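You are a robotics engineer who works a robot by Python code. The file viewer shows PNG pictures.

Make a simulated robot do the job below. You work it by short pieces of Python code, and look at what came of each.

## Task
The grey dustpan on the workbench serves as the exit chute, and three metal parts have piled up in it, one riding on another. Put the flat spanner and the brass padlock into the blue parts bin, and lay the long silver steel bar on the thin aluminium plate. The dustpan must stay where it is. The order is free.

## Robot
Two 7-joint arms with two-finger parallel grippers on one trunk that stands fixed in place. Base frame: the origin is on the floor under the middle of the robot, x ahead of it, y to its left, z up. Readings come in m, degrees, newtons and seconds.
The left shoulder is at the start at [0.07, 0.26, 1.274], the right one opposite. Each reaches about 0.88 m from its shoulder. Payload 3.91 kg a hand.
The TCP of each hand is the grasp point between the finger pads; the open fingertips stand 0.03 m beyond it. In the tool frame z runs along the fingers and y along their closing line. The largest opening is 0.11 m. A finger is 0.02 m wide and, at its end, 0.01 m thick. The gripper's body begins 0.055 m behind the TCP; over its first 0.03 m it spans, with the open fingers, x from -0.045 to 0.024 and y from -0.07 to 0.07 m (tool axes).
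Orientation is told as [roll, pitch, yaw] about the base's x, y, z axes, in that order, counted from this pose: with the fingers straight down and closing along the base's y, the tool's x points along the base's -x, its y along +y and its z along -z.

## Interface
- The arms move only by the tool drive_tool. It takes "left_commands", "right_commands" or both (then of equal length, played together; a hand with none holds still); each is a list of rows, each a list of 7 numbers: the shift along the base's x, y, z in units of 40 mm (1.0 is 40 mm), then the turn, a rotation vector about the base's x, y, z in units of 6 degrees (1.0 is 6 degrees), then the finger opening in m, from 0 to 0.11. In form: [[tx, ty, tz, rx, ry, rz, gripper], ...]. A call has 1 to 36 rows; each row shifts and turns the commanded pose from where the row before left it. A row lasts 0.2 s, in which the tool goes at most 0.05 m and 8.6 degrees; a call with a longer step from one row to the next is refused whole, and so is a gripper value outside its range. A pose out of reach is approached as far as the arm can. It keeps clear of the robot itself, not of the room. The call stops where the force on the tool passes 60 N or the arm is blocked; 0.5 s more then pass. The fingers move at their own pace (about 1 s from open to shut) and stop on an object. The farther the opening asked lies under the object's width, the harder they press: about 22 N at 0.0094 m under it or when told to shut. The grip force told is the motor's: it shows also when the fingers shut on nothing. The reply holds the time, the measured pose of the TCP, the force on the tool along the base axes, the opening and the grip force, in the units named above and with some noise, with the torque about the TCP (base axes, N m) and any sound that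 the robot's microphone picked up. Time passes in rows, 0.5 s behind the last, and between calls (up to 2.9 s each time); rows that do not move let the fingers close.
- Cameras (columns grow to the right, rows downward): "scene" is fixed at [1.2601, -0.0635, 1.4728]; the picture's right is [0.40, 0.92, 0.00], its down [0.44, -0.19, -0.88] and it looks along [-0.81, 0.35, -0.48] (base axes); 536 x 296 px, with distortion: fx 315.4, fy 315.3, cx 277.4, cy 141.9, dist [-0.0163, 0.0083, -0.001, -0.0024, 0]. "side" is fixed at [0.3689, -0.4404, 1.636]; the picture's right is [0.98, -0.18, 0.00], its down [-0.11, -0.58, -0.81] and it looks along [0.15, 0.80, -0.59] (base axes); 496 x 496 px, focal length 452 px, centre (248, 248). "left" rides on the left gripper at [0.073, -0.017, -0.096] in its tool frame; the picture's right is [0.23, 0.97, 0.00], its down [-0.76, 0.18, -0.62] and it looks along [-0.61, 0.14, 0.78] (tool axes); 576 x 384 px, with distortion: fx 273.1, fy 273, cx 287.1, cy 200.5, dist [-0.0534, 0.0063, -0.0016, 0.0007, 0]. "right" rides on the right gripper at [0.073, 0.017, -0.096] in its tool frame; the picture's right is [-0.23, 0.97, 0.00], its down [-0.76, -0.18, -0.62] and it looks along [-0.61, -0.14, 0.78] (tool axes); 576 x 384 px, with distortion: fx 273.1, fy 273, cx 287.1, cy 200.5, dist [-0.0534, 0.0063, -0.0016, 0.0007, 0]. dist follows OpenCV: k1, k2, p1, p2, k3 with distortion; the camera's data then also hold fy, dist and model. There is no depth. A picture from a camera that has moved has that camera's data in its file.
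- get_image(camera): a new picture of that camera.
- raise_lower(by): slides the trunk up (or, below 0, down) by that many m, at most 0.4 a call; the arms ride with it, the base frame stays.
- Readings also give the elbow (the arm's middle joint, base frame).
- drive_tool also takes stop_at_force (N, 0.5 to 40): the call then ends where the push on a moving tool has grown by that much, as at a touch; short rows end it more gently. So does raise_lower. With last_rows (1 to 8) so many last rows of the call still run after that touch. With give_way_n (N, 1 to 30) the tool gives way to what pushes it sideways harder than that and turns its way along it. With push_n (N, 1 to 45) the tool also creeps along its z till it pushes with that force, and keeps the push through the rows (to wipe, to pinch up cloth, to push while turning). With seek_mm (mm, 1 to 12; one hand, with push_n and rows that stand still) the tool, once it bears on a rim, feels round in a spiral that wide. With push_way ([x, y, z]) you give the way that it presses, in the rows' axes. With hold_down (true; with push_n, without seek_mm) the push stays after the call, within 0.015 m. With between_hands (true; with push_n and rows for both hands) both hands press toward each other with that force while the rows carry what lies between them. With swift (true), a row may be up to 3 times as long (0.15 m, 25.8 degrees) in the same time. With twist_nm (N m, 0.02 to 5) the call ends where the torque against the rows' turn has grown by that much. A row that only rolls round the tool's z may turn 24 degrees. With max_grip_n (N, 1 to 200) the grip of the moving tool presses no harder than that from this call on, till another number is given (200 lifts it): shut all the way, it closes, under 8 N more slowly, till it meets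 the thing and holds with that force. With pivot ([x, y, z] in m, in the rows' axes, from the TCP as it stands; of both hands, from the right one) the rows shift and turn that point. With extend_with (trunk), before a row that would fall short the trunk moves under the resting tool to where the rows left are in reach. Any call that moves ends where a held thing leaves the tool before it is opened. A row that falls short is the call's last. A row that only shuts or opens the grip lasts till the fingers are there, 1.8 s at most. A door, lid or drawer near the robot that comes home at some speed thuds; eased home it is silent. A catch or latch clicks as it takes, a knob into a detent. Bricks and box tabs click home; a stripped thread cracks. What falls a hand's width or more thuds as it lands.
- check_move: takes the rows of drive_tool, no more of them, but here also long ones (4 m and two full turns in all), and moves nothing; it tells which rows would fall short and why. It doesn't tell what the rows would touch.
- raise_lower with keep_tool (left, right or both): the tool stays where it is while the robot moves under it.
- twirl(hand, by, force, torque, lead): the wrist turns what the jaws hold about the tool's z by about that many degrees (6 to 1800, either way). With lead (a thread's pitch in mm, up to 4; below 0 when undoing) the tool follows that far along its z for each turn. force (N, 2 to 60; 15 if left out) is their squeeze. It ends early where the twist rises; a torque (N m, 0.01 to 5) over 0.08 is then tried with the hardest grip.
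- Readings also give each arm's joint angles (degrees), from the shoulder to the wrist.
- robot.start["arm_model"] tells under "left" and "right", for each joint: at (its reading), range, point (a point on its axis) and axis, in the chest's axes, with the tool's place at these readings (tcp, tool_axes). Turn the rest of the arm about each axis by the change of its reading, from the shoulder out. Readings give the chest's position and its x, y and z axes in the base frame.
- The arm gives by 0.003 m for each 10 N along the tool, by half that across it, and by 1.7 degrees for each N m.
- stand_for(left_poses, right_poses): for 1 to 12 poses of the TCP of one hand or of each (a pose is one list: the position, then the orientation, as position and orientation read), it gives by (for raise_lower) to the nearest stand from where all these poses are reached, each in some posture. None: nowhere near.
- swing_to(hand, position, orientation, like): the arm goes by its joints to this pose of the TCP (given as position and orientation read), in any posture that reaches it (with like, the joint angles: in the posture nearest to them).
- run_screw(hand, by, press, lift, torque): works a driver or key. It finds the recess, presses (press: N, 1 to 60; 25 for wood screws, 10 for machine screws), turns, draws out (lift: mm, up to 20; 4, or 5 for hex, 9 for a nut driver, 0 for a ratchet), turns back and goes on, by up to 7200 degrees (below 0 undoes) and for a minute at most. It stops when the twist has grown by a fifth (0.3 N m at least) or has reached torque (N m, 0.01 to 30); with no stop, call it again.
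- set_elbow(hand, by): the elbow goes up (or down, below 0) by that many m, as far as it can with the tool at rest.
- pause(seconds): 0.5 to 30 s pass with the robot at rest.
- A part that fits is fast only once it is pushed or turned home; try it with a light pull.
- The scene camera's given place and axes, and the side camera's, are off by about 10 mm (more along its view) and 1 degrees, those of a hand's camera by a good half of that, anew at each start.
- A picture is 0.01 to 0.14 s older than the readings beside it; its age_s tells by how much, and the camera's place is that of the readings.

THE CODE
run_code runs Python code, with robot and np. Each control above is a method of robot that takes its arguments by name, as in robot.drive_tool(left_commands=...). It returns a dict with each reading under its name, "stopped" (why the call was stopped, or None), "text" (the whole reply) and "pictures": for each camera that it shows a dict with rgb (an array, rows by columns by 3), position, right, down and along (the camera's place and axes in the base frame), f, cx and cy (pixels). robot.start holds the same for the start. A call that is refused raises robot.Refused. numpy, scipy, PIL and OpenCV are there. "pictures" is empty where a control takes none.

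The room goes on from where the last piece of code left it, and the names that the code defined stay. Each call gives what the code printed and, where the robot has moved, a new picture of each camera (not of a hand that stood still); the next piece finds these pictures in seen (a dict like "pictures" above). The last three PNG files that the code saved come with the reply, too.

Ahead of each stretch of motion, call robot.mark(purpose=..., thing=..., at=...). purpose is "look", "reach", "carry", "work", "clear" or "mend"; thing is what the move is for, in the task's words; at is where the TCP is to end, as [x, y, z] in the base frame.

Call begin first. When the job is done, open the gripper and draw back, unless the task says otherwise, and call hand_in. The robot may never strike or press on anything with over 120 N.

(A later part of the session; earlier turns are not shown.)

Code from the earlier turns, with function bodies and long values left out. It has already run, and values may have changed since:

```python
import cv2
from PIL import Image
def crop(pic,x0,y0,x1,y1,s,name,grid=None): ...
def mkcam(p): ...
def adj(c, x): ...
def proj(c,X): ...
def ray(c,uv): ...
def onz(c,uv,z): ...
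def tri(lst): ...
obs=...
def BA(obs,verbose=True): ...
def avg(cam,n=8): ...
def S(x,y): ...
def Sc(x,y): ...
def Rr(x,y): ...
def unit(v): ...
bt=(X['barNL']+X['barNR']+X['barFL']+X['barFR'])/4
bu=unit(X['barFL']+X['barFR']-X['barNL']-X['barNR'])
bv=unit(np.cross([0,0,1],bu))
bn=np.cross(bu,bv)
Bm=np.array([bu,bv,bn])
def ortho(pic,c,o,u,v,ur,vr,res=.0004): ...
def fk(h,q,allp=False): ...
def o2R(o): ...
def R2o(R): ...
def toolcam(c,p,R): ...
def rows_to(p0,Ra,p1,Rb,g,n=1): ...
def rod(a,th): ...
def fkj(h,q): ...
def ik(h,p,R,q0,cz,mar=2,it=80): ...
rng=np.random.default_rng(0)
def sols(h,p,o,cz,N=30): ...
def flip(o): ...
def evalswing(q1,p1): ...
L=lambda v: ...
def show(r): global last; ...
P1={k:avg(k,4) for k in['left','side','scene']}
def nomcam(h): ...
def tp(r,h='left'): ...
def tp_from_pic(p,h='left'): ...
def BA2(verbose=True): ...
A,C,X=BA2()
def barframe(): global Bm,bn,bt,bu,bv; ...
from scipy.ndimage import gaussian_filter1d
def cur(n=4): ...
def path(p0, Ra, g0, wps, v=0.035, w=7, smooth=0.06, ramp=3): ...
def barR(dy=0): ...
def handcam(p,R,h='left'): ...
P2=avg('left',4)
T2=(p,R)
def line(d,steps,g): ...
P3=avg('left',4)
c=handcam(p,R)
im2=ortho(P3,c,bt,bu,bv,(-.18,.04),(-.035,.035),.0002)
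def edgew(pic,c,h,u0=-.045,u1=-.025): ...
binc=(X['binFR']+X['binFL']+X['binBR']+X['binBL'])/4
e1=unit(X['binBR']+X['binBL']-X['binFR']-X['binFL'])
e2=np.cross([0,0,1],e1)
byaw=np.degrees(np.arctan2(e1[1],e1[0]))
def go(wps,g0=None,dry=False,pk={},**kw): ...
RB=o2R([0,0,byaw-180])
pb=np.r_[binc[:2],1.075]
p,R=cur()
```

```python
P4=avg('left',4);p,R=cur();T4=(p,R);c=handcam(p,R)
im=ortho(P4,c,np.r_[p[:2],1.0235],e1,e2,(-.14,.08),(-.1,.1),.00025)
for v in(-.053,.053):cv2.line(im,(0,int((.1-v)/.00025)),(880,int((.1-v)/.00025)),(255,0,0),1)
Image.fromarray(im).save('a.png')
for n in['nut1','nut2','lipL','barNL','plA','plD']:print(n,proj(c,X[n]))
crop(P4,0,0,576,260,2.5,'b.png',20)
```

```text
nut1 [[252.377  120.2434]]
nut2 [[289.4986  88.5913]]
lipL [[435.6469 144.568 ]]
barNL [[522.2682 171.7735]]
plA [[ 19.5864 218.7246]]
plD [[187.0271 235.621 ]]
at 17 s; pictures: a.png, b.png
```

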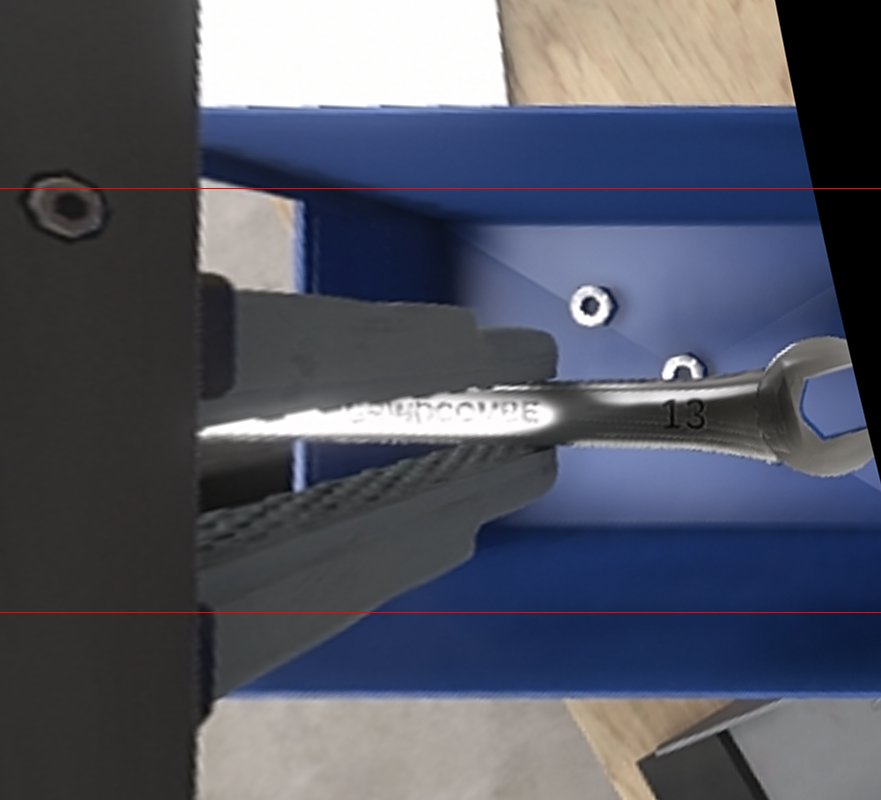

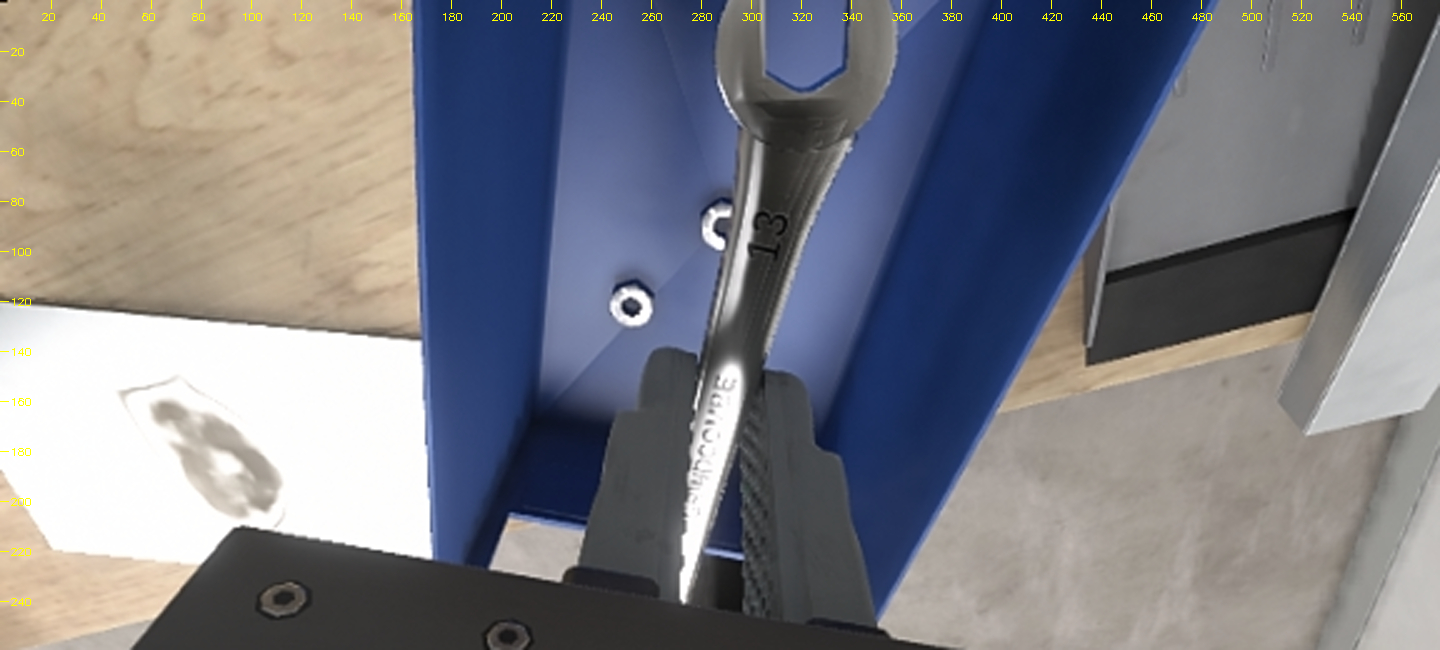

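```python
robot.mark(purpose='carry',thing='flat spanner',at=L(np.r_[binc[:2],.941]))
go([(np.r_[binc[:2],.955],RB,0)],pk=dict(v=.025))
if not last['stopped']:
    show(robot.drive_tool(left_commands=line([0,0,-1],[.004,.004,.003]+[.002]*5,0),stop_at_force=2))
```

```text
8 every row is in reach
stopped: None | t 19.3
   left_position [0.563, 0.3664, 0.9561]
   left_orientation [-0.1, 0.0, -165.7]
   left_contact_force [-0.8, 1.1, -0.6]
   left_moment [0.02, 0.01, 0.01]
   left_width 0.0131
   left_finger_force 22.1
   left_joint angles [116.3, 37.9, -129.7, 91.4, -66.8, 19.8, -25.4]
   left_elbow [0.3634, 0.4733, 1.2944]
   chest position [0.0005, -0.001, 1.1743]
  * left joints allow a turn about the tool's z of [150.0, -200.0]
stopped: stopped in row 7 (left hand): the force on the tool changed by as much as was asked; the commanded pose now lies on the row's line, as far along as the tool got | t 21.1
   left_position [0.5606, 0.364, 0.9416]
   left_orientation [-0.1, 0.0, -165.7]
   left_contact_force [-0.3, -0.7, 0.7]
   left_moment [-0.01, 0.01, 0.01]
   left_width 0.0131
   left_finger_force 21.9
   left_joint angles [112.9, 38.8, -126.2, 91.1, -68.5, 17.2, -25.8]
   left_elbow [0.3642, 0.4768, 1.2797]
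   chest position [-0.0002, 0.0007, 1.1739]
  * left joints allow a turn about the tool's z of [150.0, -200.0]
  * stopped in row 7 (left hand) the force on the tool changed by as much as was asked; the commanded pose now lies on the row's line, as far along as the tool got
at 21 s; pictures: scene, left, side
```

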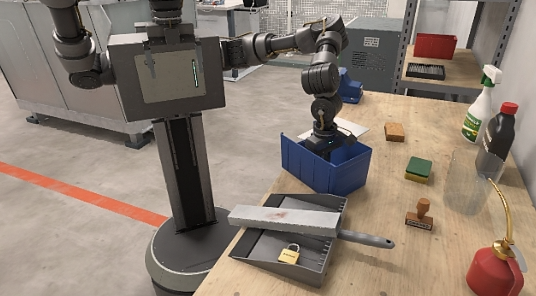

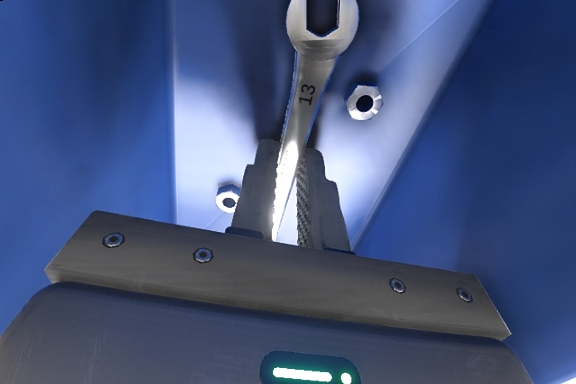

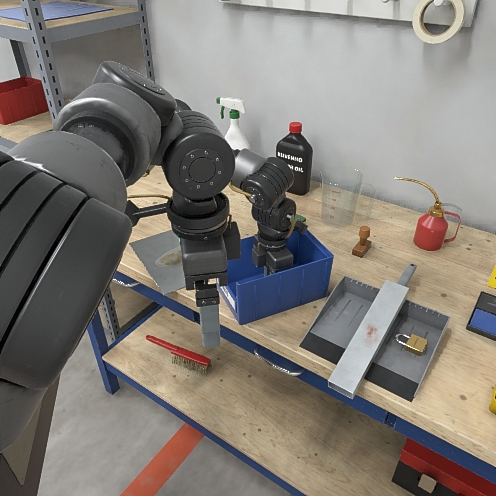

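```python
p,R=cur();RBar=barR(0);btt=bt+.002*bn-.0008*bv
robot.mark(purpose='clear',thing='flat spanner',at=L(np.r_[p[:2],1.075]))
show(robot.drive_tool(left_commands=[[0,0,0,0,0,0,.028]]+path(p,R,.028,[(np.r_[p[:2],1.075],R,.028)],v=.035,ramp=2)[0]))
P5=avg('left',2);T5=cur();crop(P5,140,0,460,240,3,'a.png',20)
robot.mark(purpose='reach',thing='long silver steel bar',at=L(btt-.002*bn))
go([([.60,.29,1.095],o2R([0,5,-155]),.05),(btt+.12*bn,RBar,.075),(btt+.05*bn,RBar,.075)],g0=.028,pk=dict(v=.035))
```

```text
stopped: None | t 23.2
   left_position [0.5612, 0.364, 1.0758]
   left_orientation [-0.1, 0.0, -165.7]
   left_contact_force [0.3, 0.7, 0.4]
   left_moment [0.01, -0.02, 0.0]
   left_width 0.0281
   left_finger_force 0.0
   left_joint angles [128.7, 35.1, -129.4, 87.5, -76.9, 31.4, -30.5]
   left_elbow [0.3355, 0.4595, 1.3612]
   chest position [0.001, -0.0002, 1.1735]
  * left joints allow a turn about the tool's z of [140.0, -200.0]
13 every row is in reach
stopped: None | t 26.2
   left_position [0.7173, 0.1498, 0.9954]
   left_orientation [0.0, 12.7, -135.0]
   left_contact_force [-0.3, 0.0, 0.2]
   left_moment [-0.02, -0.01, 0.03]
   left_width 0.0746
   left_finger_force 0.0
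   left_joint angles [106.3, -9.9, -142.3, 34.8, -68.7, 40.9, 2.3]
   left_elbow [0.4318, 0.1764, 1.2531]
   chest position [0.0008, -0.0006, 1.1739]
  * left joints allow a turn about the tool's z of [180.0, -180.0]
at 26 s; pictures: scene, left, side, a.png
```

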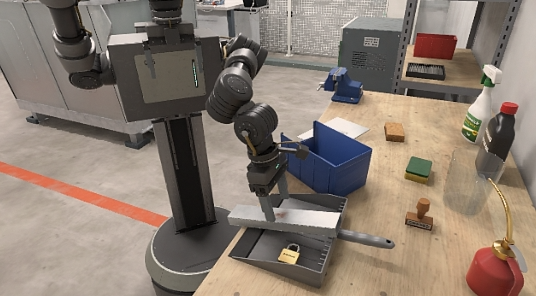

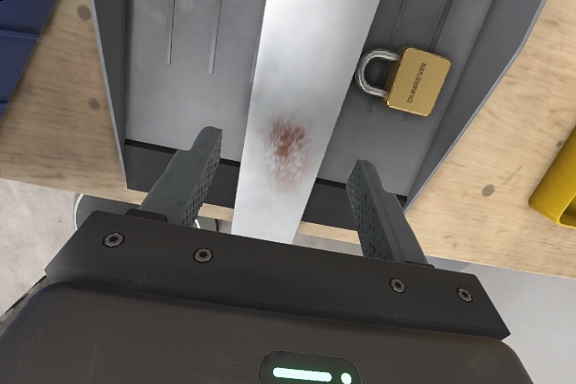

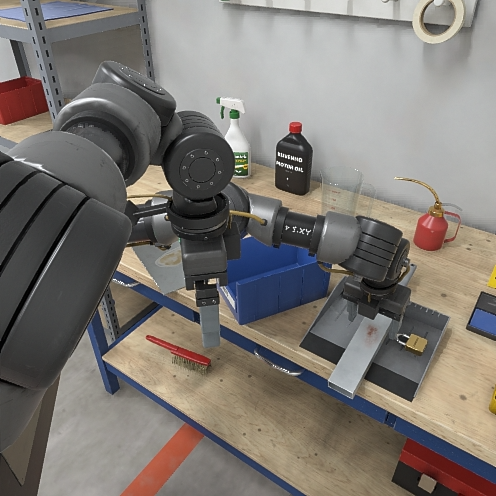

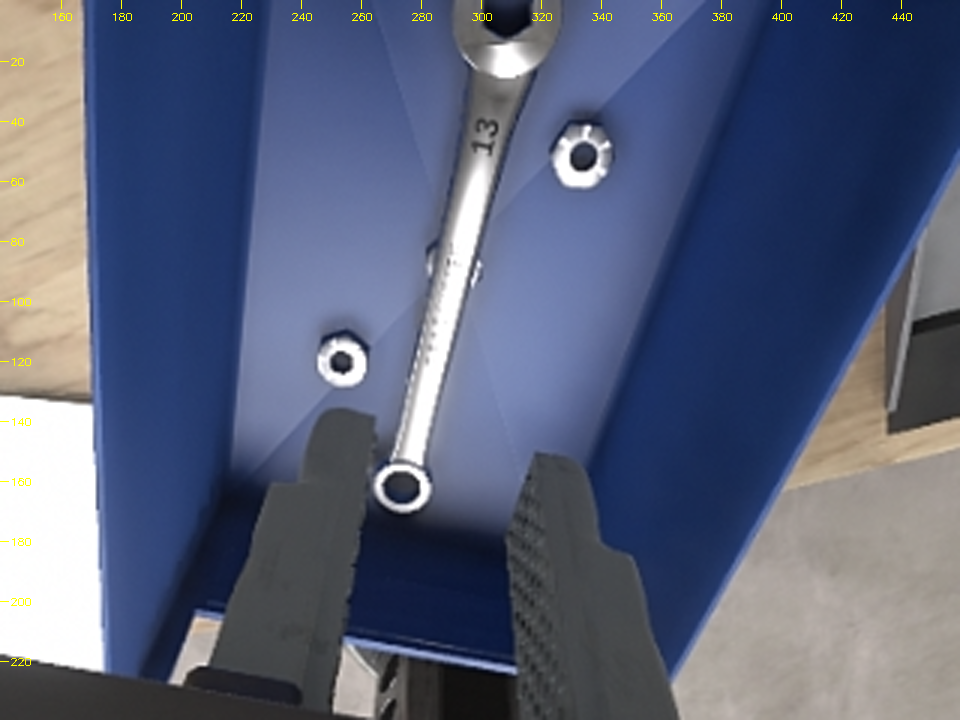

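```python
P6=avg('left',4);p,R=cur();T6=(p,R);c=handcam(p,R)
print(Bm@(p-bt),Bm@(np.array(last['left_position'])-bt),[edgew(P6,c,.002,u,u+.02) for u in(.02,.04)])
for n in['lipL','lipR','knot4','knot3','knot2','lockC','lock_sf','lock_bf','lock_bn','lock_sn']:print(n,proj(c,X[n]))
crop(P6,340,30,510,210,6,'a.png',10)
crop(P6,60,0,230,200,5,'b.png',10)
du=unit([bu[0],bu[1],0]);dv=np.cross([0,0,1],du)
im=ortho(P6,c,X['lockC']+[0,0,.001],du,dv,(-.06,.06),(-.06,.06),.00015);cv2.drawMarker(im,(400,400),(255,0,0));Image.fromarray(im).save('c.png')
```

```text
[-0.0003 -0.0021  0.0515] [ 0.0004 -0.0018  0.0501] [(np.float64(0.0245), np.float64(-0.0261)), (np.float64(0.0245), np.float64(-0.0262))]
lipL [[125.4587 188.1511]]
lipR [[386.3985 236.1014]]
knot4 [[487.5085 190.6904]]
knot3 [[ 91.0607 105.0811]]
knot2 [[80.5867 11.0249]]
lockC [[416.7941  82.6222]]
lock_sf [[405.8786  46.0257]]
lock_bf [[452.6135  57.927 ]]
lock_bn [[428.3121 115.9588]]
lock_sn [[384.3103 104.4894]]
at 26 s; pictures: a.png, b.png, c.png
```

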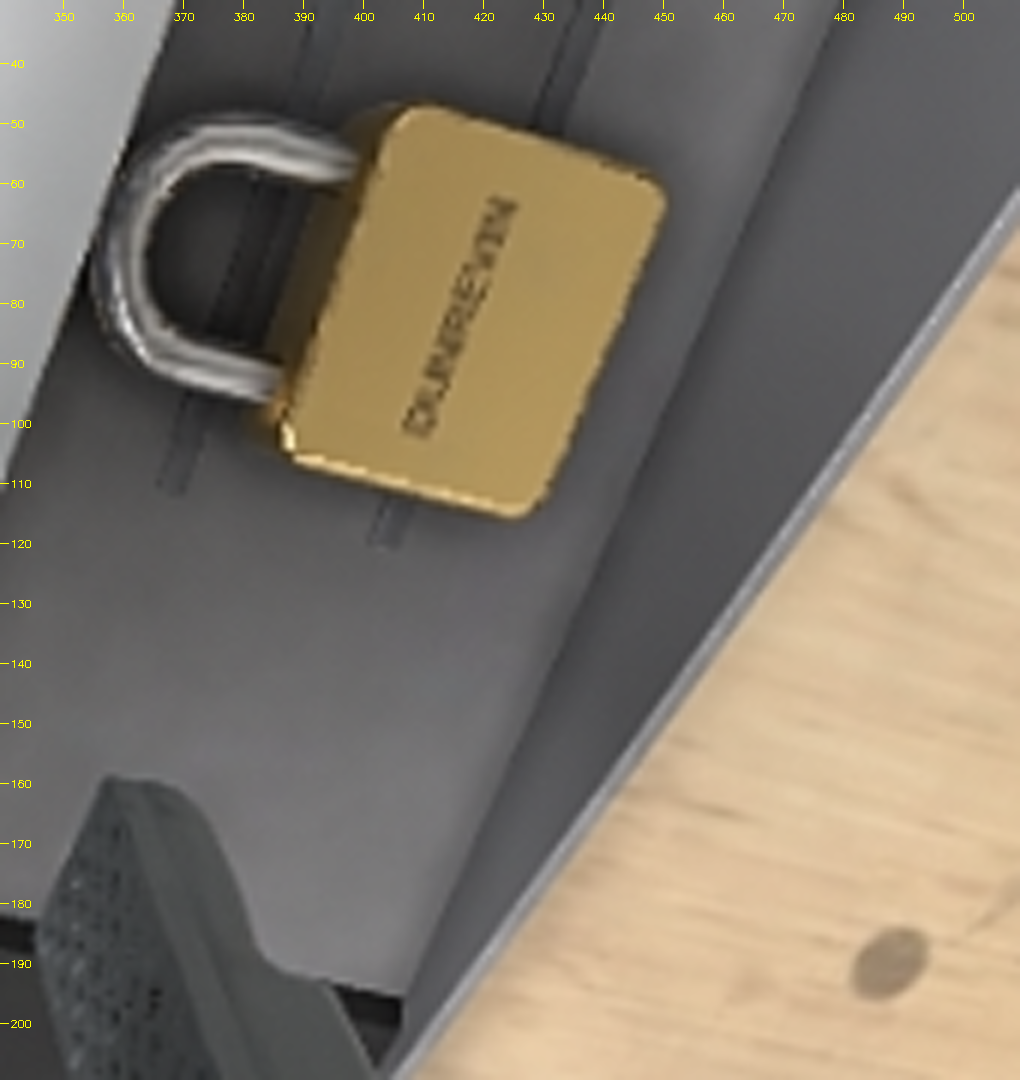

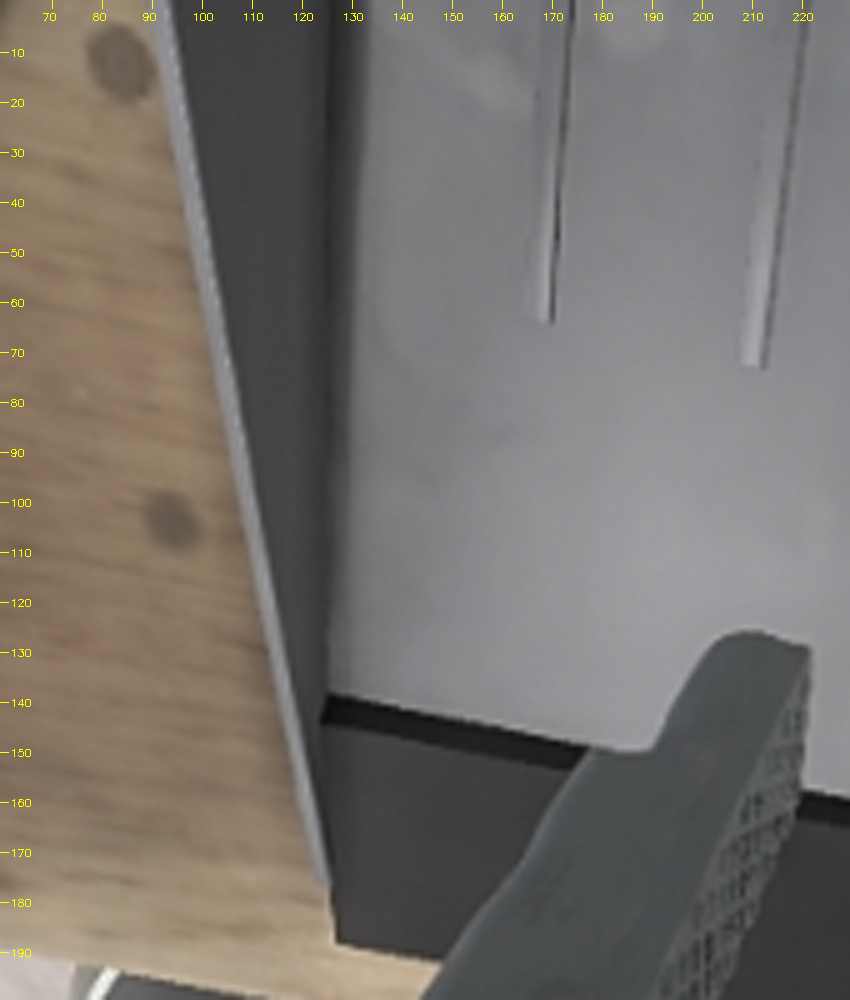

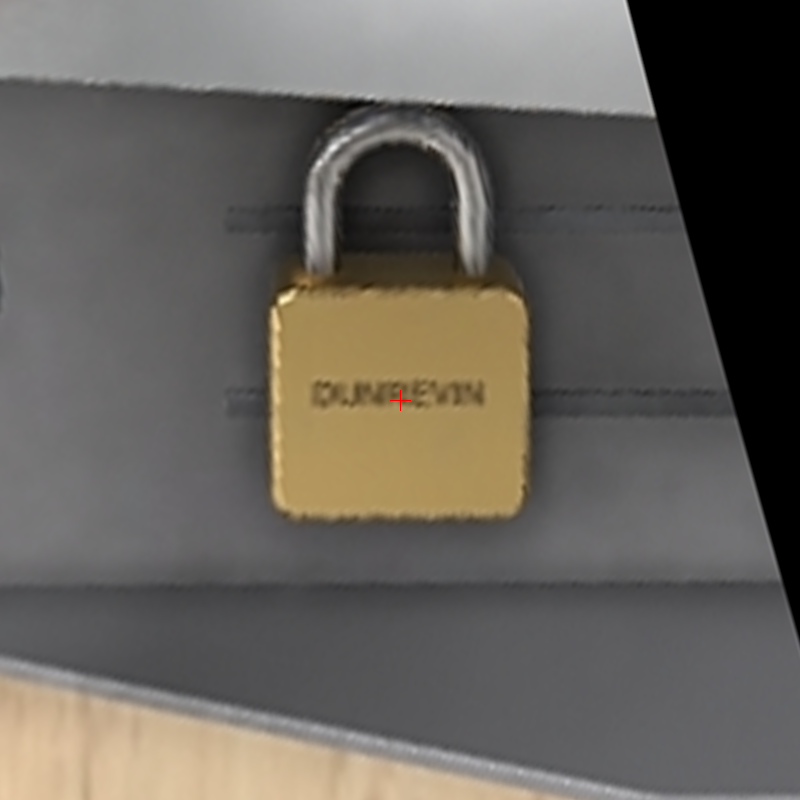

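```python
pg=btt-.002*bn
robot.mark(purpose='reach',thing='long silver steel bar',at=L(pg))
p,R=cur();rows=path(p,R,.075,[(pg,RBar,.075)],v=.018,ramp=2)[0]+[[0,0,0,0,0,0,0.]]
ck=robot.check_move(left_commands=rows);print(ck['text'])
show(robot.drive_tool(left_commands=rows))
if not last['stopped'] and .044<last['left_width']<.054:
    p,R=cur();pl=p+.04*bn
    robot.mark(purpose='carry',thing='long silver steel bar',at=L(pl))
    go([(pl,R,0)],pk=dict(v=.012))
```

```text
every row is in reach
stopped: None | t 28.6
   left_position [0.7248, 0.1582, 0.9457]
   left_orientation [-0.1, 12.7, -135.1]
   left_contact_force [-2.2, -0.3, 0.2]
   left_moment [-0.01, 0.0, -0.04]
   left_width 0.0517
   left_finger_force 21.6
   left_joint angles [100.7, -9.6, -143.9, 31.9, -64.9, 39.1, 3.1]
   left_elbow [0.436, 0.1806, 1.2177]
   chest position [0.0008, -0.0005, 1.1738]
  * left joints allow a turn about the tool's z of [180.0, -180.0]
6 every row is in reach
stopped: None | t 30.8
   left_position [0.7174, 0.1526, 0.9848]
   left_orientation [-0.1, 12.6, -135.1]
   left_contact_force [-0.2, 0.4, -6.4]
   left_moment [0.0, -0.01, 0.01]
   left_width 0.0517
   left_finger_force 21.8
   left_joint angles [105.4, -9.1, -141.1, 35.5, -68.5, 39.0, 2.5]
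   left_elbow [0.4361, 0.1795, 1.2497]
   chest position [0.0, 0.0013, 1.1743]
  * left joints allow a turn about the tool's z of [180.0, -180.0]
at 31 s; pictures: scene, left, side
```

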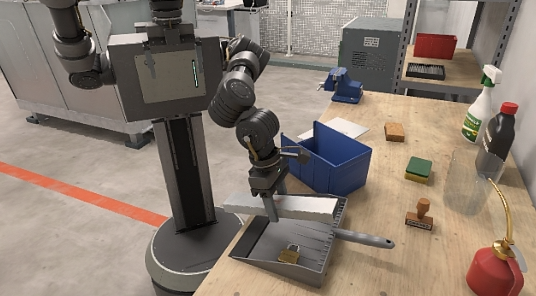

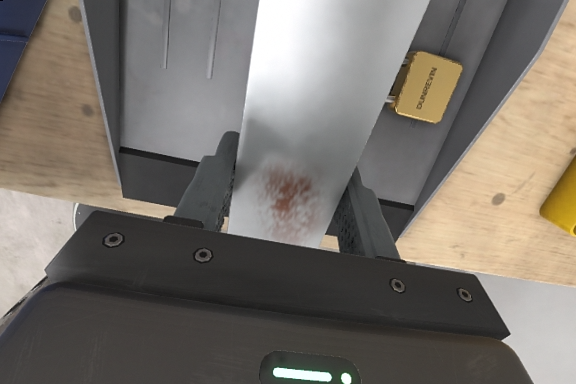

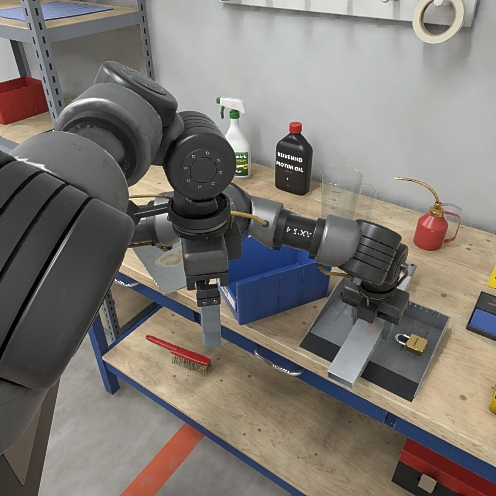

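```python
zp=.902;c4=handcam(*T4)
pA=np.mean([onz(C['side'],obs['plA']['side'],zp),onz(c4,(20.5,219),zp)],0)
pB=np.mean([onz(C['side'],obs['plB']['side'],zp),onz(C['left'],obs['plB']['left'],zp)],0)
pC=onz(C['left'],(293.3,48.5),zp);pD=onz(C['side'],obs['plD']['side'],zp)
pc=(pA+pB+pC+pD)/4;pu=unit(pA+pB-pC-pD);pv=np.cross([0,0,1],pu);pyaw=np.degrees(np.arctan2(pu[1],pu[0]))
print(pA,pB,pC,pD,pc,pyaw,'bin corner',(X['binFL']-pc)@pu,(X['binFL']-pc)@pv)
RP=o2R([0,0,pyaw-180]);p,R=cur()
robot.mark(purpose='carry',thing='long silver steel bar',at=L(np.r_[pc[:2],.933]))
go([([.685,.15,1.10],o2R([0,9,-133]),0),([.56,.30,1.12],o2R([0,0,-108]),0),(np.r_[pc[:2]+[.005,-.005],1.115],RP,0),(np.r_[pc[:2],1.065],RP,0)],pk=dict(v=.03,w=6,smooth=.05))
```

```text
[0.2169 0.6325 0.902 ] [0.3647 0.6898 0.902 ] [0.4541 0.4585 0.902 ] [0.3068 0.4006 0.902 ] [0.3356 0.5453 0.902 ] 111.16662534766739 bin corner -0.16649092811731864 -0.0386974230789599
26 left hand would fall short: row 20, 21, 22, 23, 24 (row 20: joint 3, 5 at its end (1 is at the shoulder); short by 0.004 m and 0.0 degrees; another posture of the arm reaches the last pose; with extend_with the robot looks for a place from which the rows are in reach)
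at 31 s; pictures: scene, side
```

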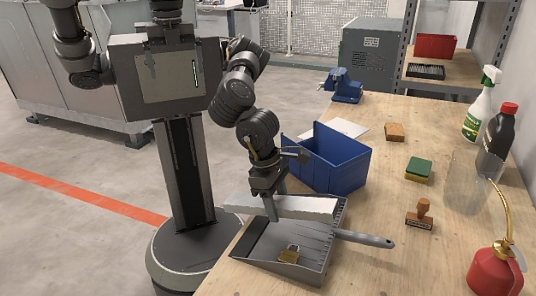

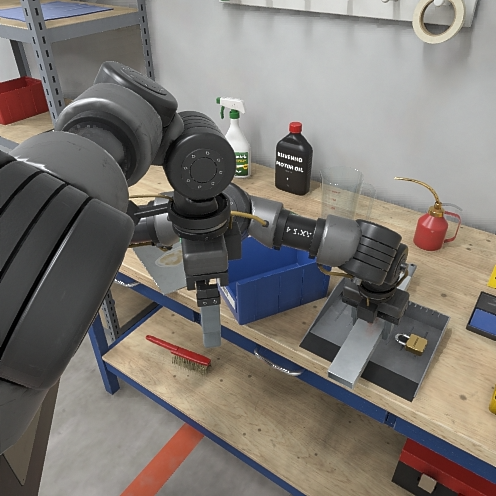

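```python
def simq(Z,Rz,q=None,cz=None):
    q=np.array(last['left_joint angles']) if q is None else q;cz=cz or last['chest position'][2];out=[]
    for i in range(len(Z)):
        q,e,pts=ik('left',Z[i],Rz[i].as_matrix(),q,cz);out.append((q,e,pts))
    return out
p,R=cur()
for h1,h2 in[(1.10,1.09),(1.095,1.08),(1.09,1.07)]:
    w=[([.685,.15,1.09],o2R([0,8,-133]),0),([.56,.31,h1],o2R([0,0,-108]),0),(np.r_[pc[:2]+[.012,.0],h2],RP,0),(np.r_[pc[:2],1.03],RP,0),(np.r_[pc[:2],.933],RP,0)]
    rows,Z,Rz=path(p,R,0,w,v=.03,w=6,smooth=.04);print(len(rows),robot.check_move(left_commands=rows)['text'])
for z,(q,e,pts) in list(zip(Z,simq(Z,Rz)))[::2]:print(z,np.round(q),round(e,4),pts[3])
```

```text
29 left hand would fall short: row 20, 21, 22, 23 (row 20: joint 3, 5 at its end (1 is at the shoulder); short by 0.013 m and 2.0 degrees; another posture of the arm reaches the last pose; with extend_with the robot looks for a place from which the rows are in reach)
29 left hand would fall short: row 21, 22, 23 (row 21: joint 3, 5 at its end (1 is at the shoulder); short by 0.029 m and 4.0 degrees; another posture of the arm reaches the last pose; with extend_with the robot looks for a place from which the rows are in reach)
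29 left hand would fall short: row 21, 22, 23, 24 (row 21: joint 3, 5 at its end (1 is at the shoulder); short by 0.019 m and 2.0 degrees; another posture of the arm reaches the last pose; with extend_with the robot looks for a place from which the rows are in reach)
[0.7173 0.151  0.9845] [ 105.   -9. -142.   35.  -68.   40.    2.] 0.0001 [0.4335 0.1789 1.2476]
[0.7104 0.1508 1.0068] [ 108.   -9. -140.   37.  -70.   41.    2.] 0.0 [0.4305 0.1835 1.2653]
[0.6934 0.1522 1.0574] [ 114.   -7. -139.   40.  -75.   44.    1.] 0.0 [0.4208 0.1917 1.3021]
[0.6675 0.1737 1.0868] [ 118.   -0. -130.   50.  -79.   40.    4.] 0.0 [0.4126 0.2355 1.3359]
[0.6327 0.217  1.09  ] [ 121.   12. -122.   66.  -82.   33.   15.] 0.0 [0.4015 0.3121 1.3517]
[0.5967 0.2629 1.09  ] [ 123.   22. -120.   79.  -82.   31.   25.] 0.0 [0.3803 0.378  1.3583]
[0.5602 0.3084 1.0893] [ 126.   31. -120.   89.  -82.   30.   33.] 0.0 [0.3517 0.4345 1.3594]
[0.5219 0.3522 1.0864] [ 130.   40. -122.   98.  -82.   29.   41.] 0.0 [0.3166 0.4825 1.3581]
[0.483  0.3954 1.0827] [ 135.   48. -126.  105.  -82.   28.   46.] 0.0 [0.2759 0.5222 1.3558]
[0.444  0.4386 1.0791] [ 143.   54. -134.  111.  -82.   27.   50.] 0.0 [0.2306 0.5539 1.3529]
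[0.405  0.4818 1.0754] [ 153.   60. -145.  115.  -82.   26.   53.] 0.0047 [0.1843 0.5783 1.3468]
[0.3672 0.5227 1.0689] [ 153.   66. -145.  117.  -82.   21.   59.] 0.0521 [0.17   0.5969 1.3178]
[0.3419 0.5434 1.0378] [ 149.   70. -145.  116.  -82.   17.   59.] 0.0698 [0.1665 0.6099 1.2856]
[0.3359 0.5453 0.9825] [ 143.   75. -145.  116.  -82.   10.   56.] 0.0494 [0.158  0.6215 1.2494]
[0.3356 0.5453 0.9398] [ 140.   80. -145.  116.  -82.    5.   54.] 0.0266 [0.1445 0.6289 1.2236]
at 31 s; pictures: scene, side
```

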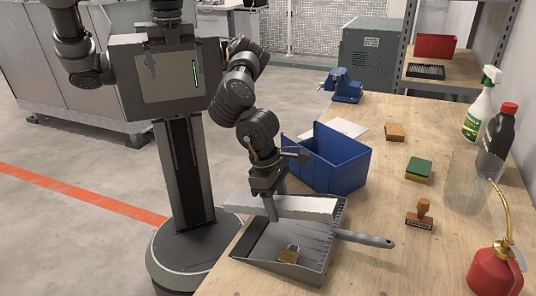

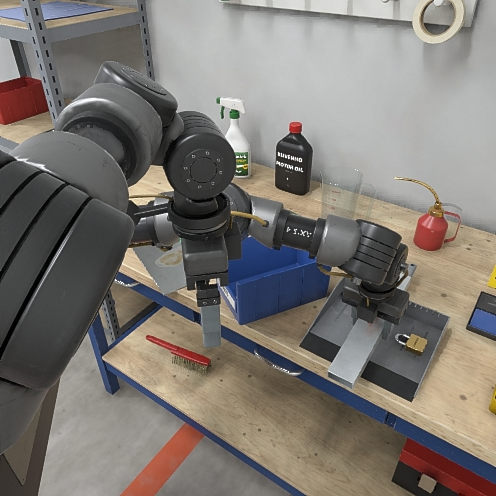

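```python
for up in(.12,.15):
  for pit,rol in[(0,0),(10,0),(8,6),(8,-6)]:
    Rm=o2R([rol,pit,pyaw-180])
    w=[([.56,.31,1.115],o2R([rol/2,10,-108]),0),(np.r_[pc[:2]+[.008,.0],1.105],Rm,0),(np.r_[pc[:2],1.04],Rm,0),(np.r_[pc[:2],.96],RP,0),(np.r_[pc[:2],.933],RP,0)]
    rows,Z,Rz=path(p+[0,0,up],R,0,w,v=.03,w=6,smooth=.04);o=simq(Z,Rz,cz=1.174+up)
    print(up,pit,rol,Rm[:,2],len(rows),'maxerr',round(max(a[1] for a in o),4),'min q3',round(min(a[0][2] for a in o[5:])),'max q2',round(max(a[0][1] for a in o)),np.round(o[-1][0]),o[-1][2][3])
```

```text
0.12 0 0 [ 0.  0. -1.] 27 maxerr 0.032 min q3 -145 max q2 85 [ 118.   82. -145.  113.  -63.   -6.   49.] [0.1465 0.6316 1.3066]
0.12 10 0 [-0.0627  0.1619 -0.9848] 27 maxerr 0.0363 min q3 -145 max q2 82 [ 118.   82. -145.  113.  -63.   -6.   49.] [0.1465 0.6316 1.3066]
0.12 8 6 [ 0.0475  0.1668 -0.9848] 27 maxerr 0.0357 min q3 -145 max q2 84 [ 118.   82. -145.  113.  -63.   -6.   49.] [0.1465 0.6316 1.3066]
0.12 8 -6 [-0.1475  0.0913 -0.9848] 27 maxerr 0.0358 min q3 -145 max q2 82 [ 118.   82. -145.  113.  -63.   -6.   49.] [0.1465 0.6316 1.3066]
0.15 0 0 [ 0.  0. -1.] 27 maxerr 0.016 min q3 -145 max q2 85 [ 111.   79. -145.  110.  -56.   -7.   48.] [0.1616 0.6283 1.3321]
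0.15 10 0 [-0.0627  0.1619 -0.9848] 27 maxerr 0.0192 min q3 -145 max q2 80 [ 111.   79. -145.  110.  -56.   -7.   48.] [0.1616 0.6283 1.3321]
0.15 8 6 [ 0.0475  0.1668 -0.9848] 27 maxerr 0.0194 min q3 -145 max q2 83 [ 111.   79. -145.  110.  -56.   -7.   48.] [0.1616 0.6283 1.3321]
0.15 8 -6 [-0.1475  0.0913 -0.9848] 27 maxerr 0.0181 min q3 -145 max q2 80 [ 111.   79. -145.  110.  -56.   -7.   48.] [0.1616 0.6283 1.3321]
at 31 s; pictures: none, as the robot has not moved
```

```python
import warnings;warnings.filterwarnings('ignore')
def fam(p,R,cz,N=60):
    out=[]
    for i in range(N):
        q0_=[rng.uniform(-60,165),rng.uniform(30,140),rng.uniform(-145,100),110,rng.uniform(-80,-20),10,50]
        q,e,pts=ik('left',np.array(p),R,q0_,cz,mar=1.5,it=50)
        if e<5e-4 and q[4]<20 and abs(q[5])<70:out.append(q)
    out=np.array(out).reshape(-1,7);s=''
    for n,m in[('A-',(out[:,1]<90)&(out[:,2]<60)),('B',out[:,1]>=90)]:
        a=out[m]
        if len(a):s+=f' {n}: '+' '.join(f'q{j+1}[{a[:,j].min():.0f},{a[:,j].max():.0f}]' for j in(0,1,2,4))
    return s
for cz in(1.174,1.29,1.36,1.42):
    for z in(1.09,1.0,.933):
        print(cz,z,fam(np.r_[pc[:2],z],RP,cz))
for rol,pit in[(-15,0),(-12,12),(0,15),(-25,0),(-20,13)]:
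    print(rol,pit,fam(np.r_[pc[:2],1.1],o2R([rol,pit,pyaw-180]),1.30))
```

```text
1.174 1.09  B: q1[-4,2] q2[119,146] q3[-24,6] q5[-82,-37]
1.174 1.0  B: q1[-18,-4] q2[107,145] q3[-31,7] q5[-82,-19]
1.174 0.933  B: q1[-25,-13] q2[99,136] q3[-26,15] q5[-82,-23]
1.29 1.09  B: q1[-22,-7] q2[104,144] q3[-32,8] q5[-82,-16]
1.29 1.0  A-: q1[120,128] q2[86,86] q3[-136,-127] q5[-82,-81] B: q1[-60,-24] q2[94,134] q3[-24,53] q5[-82,-18]
1.29 0.933  A-: q1[24,113] q2[82,85] q3[-137,-35] q5[-82,-66] B: q1[-64,-44] q2[98,120] q3[-8,40] q5[-66,-31]
1.36 1.09  B: q1[-39,-19] q2[96,146] q3[-34,28] q5[-82,-1]
1.36 1.0  A-: q1[23,119] q2[81,85] q3[-146,-34] q5[-82,-64] B: q1[-64,-45] q2[98,146] q3[-32,39] q5[-65,11]
1.36 0.933  A-: q1[8,103] q2[71,81] q3[-146,-20] q5[-82,-47] B: q1[-64,-64] q2[116,116] q3[6,6] q5[-29,-29]
1.42 1.09  A-: q1[43,126] q2[83,86] q3[-146,-53] q5[-82,-71] B: q1[-64,-36] q2[95,131] q3[-20,47] q5[-73,-18]
1.42 1.0  A-: q1[9,104] q2[73,81] q3[-146,-21] q5[-82,-49] B: q1[-64,-62] q2[111,120] q3[-1,13] q5[-37,-23]
1.42 0.933  A-: q1[2,90] q2[61,76] q3[-146,-12] q5[-82,-34]
-15 0  B: q1[-29,-24] q2[112,143] q3[-23,18] q5[-82,-27]
-12 12  B: q1[-33,-29] q2[118,146] q3[-17,20] q5[-82,-36]
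0 15  B: q1[-27,-23] q2[115,146] q3[-18,18] q5[-82,-35]
-25 0  B: q1[-38,-34] q2[119,146] q3[-22,18] q5[-82,-27]
-20 13  B: q1[-39,-35] q2[123,145] q3[-12,19] q5[-82,-44]
at 31 s; pictures: none, as the robot has not moved
```

```python
for up in(.13,.16,.19):
  for off,fin in[(.05,0),(.07,0),(.07,.012)]:
    pe=pc-fin*pv
    w=[([.58,.34,1.11],o2R([0,3,-108]),0),(np.r_[(pc-(off+.02)*pv)[:2],1.09],RP,0),(np.r_[(pc-off*.55*pv)[:2],1.03],RP,0),(np.r_[pe[:2],.965],RP,0),(np.r_[pe[:2],.933],RP,0)]
    rows,Z,Rz=path(p+[0,0,up],R,0,w,v=.03,w=6,smooth=.04);o=simq(Z,Rz,cz=1.174+up)
    print(up,off,fin,len(rows),'maxerr',round(max(a[1] for a in o),4),'min q3',round(min(a[0][2] for a in o[5:])),'max q2',round(max(a[0][1] for a in o)),np.round(o[-1][0]),o[-1][2][3])
```

```text
0.13 0.05 0 27 maxerr 0.0001 min q3 -145 max q2 82 [ 116.   81. -145.  112.  -61.   -7.   48.] [0.1511 0.6306 1.3153]
0.13 0.07 0 27 maxerr 0.0001 min q3 -143 max q2 83 [ 114.   81. -143.  112.  -62.   -7.   48.] [0.1502 0.6309 1.3134]
0.13 0.07 0.012 27 maxerr 0.0001 min q3 -143 max q2 81 [ 114.   79. -143.  109.  -61.   -5.   48.] [0.1602 0.6285 1.3166]
0.16 0.05 0 27 maxerr 0.0001 min q3 -137 max q2 82 [ 103.   80. -137.  109.  -56.   -8.   47.] [0.1611 0.6285 1.3313]
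0.16 0.07 0 27 maxerr 0.0001 min q3 -135 max q2 82 [ 101.   80. -135.  109.  -57.   -9.   47.] [0.1597 0.6288 1.3292]
0.16 0.07 0.012 27 maxerr 0.0001 min q3 -134 max q2 81 [ 100.   79. -134.  107.  -57.   -7.   46.] [0.1687 0.6265 1.3303]
0.19 0.05 0 27 maxerr 0.0001 min q3 -135 max q2 81 [  94.   77. -135.  106.  -50.   -9.   46.] [0.1751 0.6245 1.3504]
0.19 0.07 0 27 maxerr 0.0001 min q3 -134 max q2 80 [  94.   78. -134.  106.  -51.   -9.   46.] [0.1747 0.6246 1.35  ]
0.19 0.07 0.012 27 maxerr 0.0001 min q3 -134 max q2 80 [  94.   76. -134.  103.  -51.   -8.   45.] [0.183  0.6221 1.3503]
at 31 s; pictures: none, as the robot has not moved
```

```python
robot.mark(purpose='carry',thing='long silver steel bar',at=L(np.r_[pc[:2],.933]))
show(robot.raise_lower(by=.15))
p,R=cur()
barpts=np.array([[x,y,z] for x in np.linspace(-.14,.14,29) for y in(-.026,.026) for z in(-.002,.024)]+[[x,y,.03] for x in(-.01,.01) for y in(-.036,.036)])
def bindist(Pw):
    q=Pw-binc;d=np.c_[np.abs(q@e1)-.116,np.abs(q@e2)-.074,Pw[:,2]-1.024];return np.linalg.norm(np.maximum(d,0),axis=1).min()
wp=[([.58,.34,1.11],o2R([0,3,-108]),0),(np.r_[(pc-.085*pv+.015*pu)[:2],1.095],RP,0),(np.r_[(pc-.04*pv+.018*pu)[:2],1.035],RP,0),(np.r_[(pc+.002*pu)[:2],.975],RP,0),(np.r_[pc[:2],.955],RP,0)]
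rows,Z,Rz=path(p,R,0,wp,v=.03,w=6,smooth=.04)
print(len(rows),robot.check_move(left_commands=rows+line([0,0,-1],[.022],0))['text'])
print(np.round([bindist(Z[i]+Rz[i].apply(barpts)) for i in range(len(Z))],3))
o=simq(Z,Rz);print(max(a[1] for a in o),np.round(o[-1][0]))
```

```text
stopped: None | t 33.2
   left_position [0.7179, 0.1502, 1.1339]
   left_orientation [-0.1, 12.6, -135.1]
   left_contact_force [-0.5, 0.1, -6.2]
   left_moment [-0.03, 0.0, 0.03]
   left_width 0.0517
   left_finger_force 21.9
   left_joint angles [105.2, -9.2, -141.1, 35.2, -68.6, 39.0, 2.3]
   left_elbow [0.4356, 0.1805, 1.4013]
   chest position [0.0009, 0.0007, 1.325]
27 every row is in reach
[0.155 0.149 0.134 0.113 0.095 0.08  0.068 0.062 0.059 0.057 0.055 0.053 0.052 0.05  0.05  0.05  0.05  0.049 0.048 0.048 0.049 0.043 0.043 0.039
 0.033 0.028 0.027 0.027]
6.134773077617234e-05 [ 113.   82. -141.  112.  -62.   -7.   48.]
at 33 s; pictures: scene, right, left, side
```

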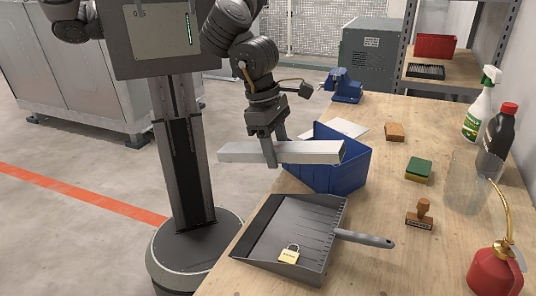

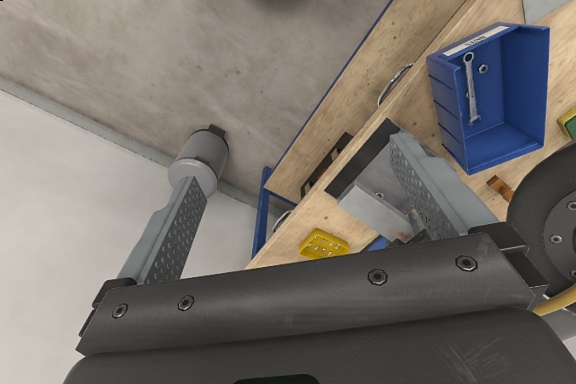

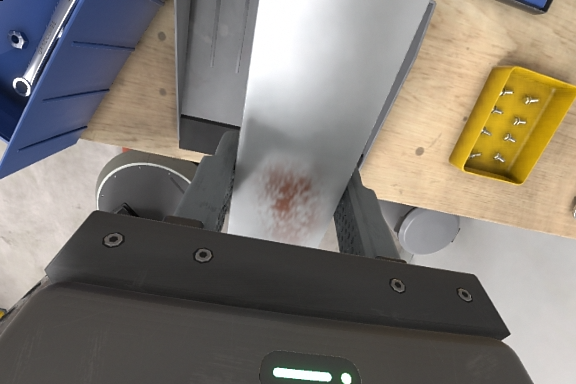

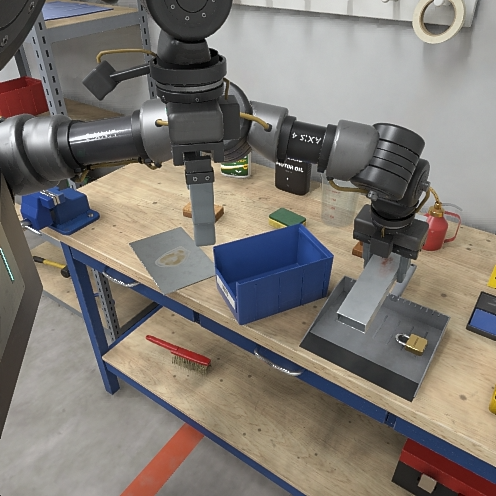

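```python
def overlay(pic,c,pts,box,s,name):
    x0,y0,x1,y1=box;im=cv2.resize(np.ascontiguousarray(pic['rgb'][y0:y1,x0:x1]),None,fx=s,fy=s,interpolation=cv2.INTER_CUBIC)
    for u,v in proj(c,pts):cv2.circle(im,(int((u-x0+.5)*s),int((v-y0+.5)*s)),3,(255,0,0),-1)
    Image.fromarray(im).save(name)
cor=np.array([[x,y,z] for x in(-.14,.14) for y in(-.026,.026) for z in(-.002,.023)])
W=np.vstack([p+cor@R.T,[X[n] for n in('lipL','lipR','backL','backR','hole','lockC')]])
overlay(avg('scene',3),C['scene'],W,(205,120,400,290),5,'a.png');overlay(avg('side',3),C['side'],W,(290,220,460,410),5,'b.png')
```

```text
at 33 s; pictures: a.png, b.png
```

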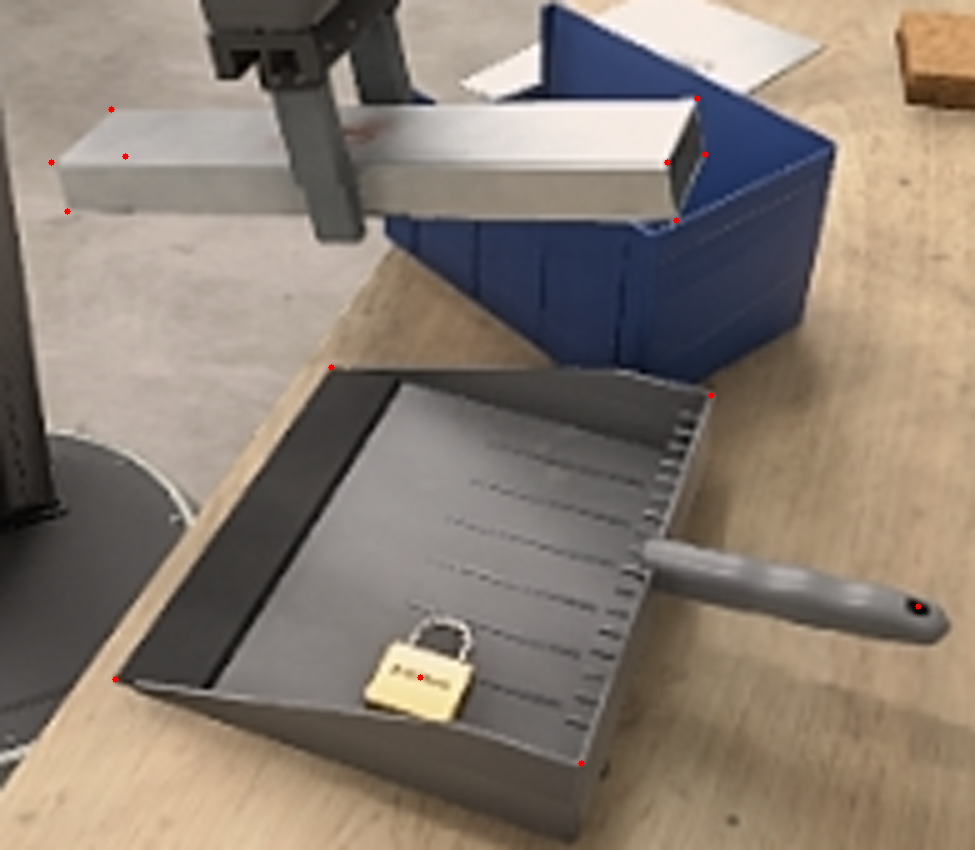

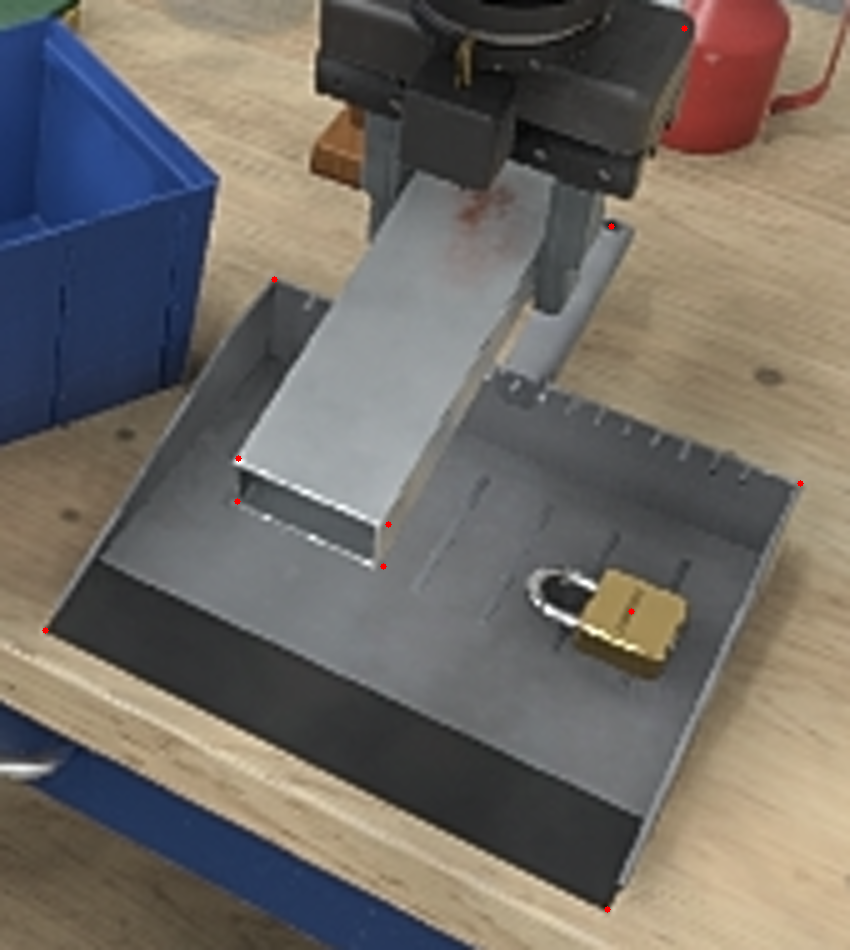

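```python
robot.mark(purpose='carry',thing='long silver steel bar',at=L(np.r_[pc[:2],.933]))
show(robot.drive_tool(left_commands=rows))
if not last['stopped'] and np.linalg.norm(np.array(last['left_position'])-Z[-1])<.006 and last['left_contact_force'][2]<-4:
    show(robot.drive_tool(left_commands=line([0,0,-1],[.004,.005,.005,.003]+[.002]*5,0),stop_at_force=3))
```

```text
stopped: None | t 39.7
   left_position [0.3339, 0.5466, 0.9552]
   left_orientation [0.1, 0.1, -69.0]
   left_contact_force [0.0, 0.2, -6.2]
   left_moment [-0.01, 0.0, -0.02]
   left_width 0.0517
   left_finger_force 22.8
   left_joint angles [101.7, 83.3, -126.7, 111.9, -66.1, -7.9, 47.5]
   left_elbow [0.1385, 0.6333, 1.3188]
   chest position [0.0008, 0.0013, 1.3249]
  * left joints allow a turn about the tool's z of [220.0, -120.0]
stopped: stopped in row 9 (left hand): the force on the tool changed by as much as was asked; the commanded pose now lies on the row's line, as far along as the tool got | t 41.9
   left_position [0.3339, 0.5475, 0.9336]
   left_orientation [0.1, 0.1, -69.0]
   left_contact_force [0.1, -0.7, -5.5]
   left_moment [-0.02, 0.0, 0.0]
   left_width 0.0517
   left_finger_force 21.5
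   left_joint angles [97.9, 82.0, -127.7, 110.2, -61.4, -8.9, 46.7]
   left_elbow [0.1477, 0.631, 1.3152]
   chest position [0.001, 0.0015, 1.3248]
  * left joints allow a turn about the tool's z of [220.0, -120.0]
  * stopped in row 9 (left hand) the force on the tool changed by as much as was asked; the commanded pose now lies on the row's line, as far along as the tool got
at 42 s; pictures: scene, left, side
```

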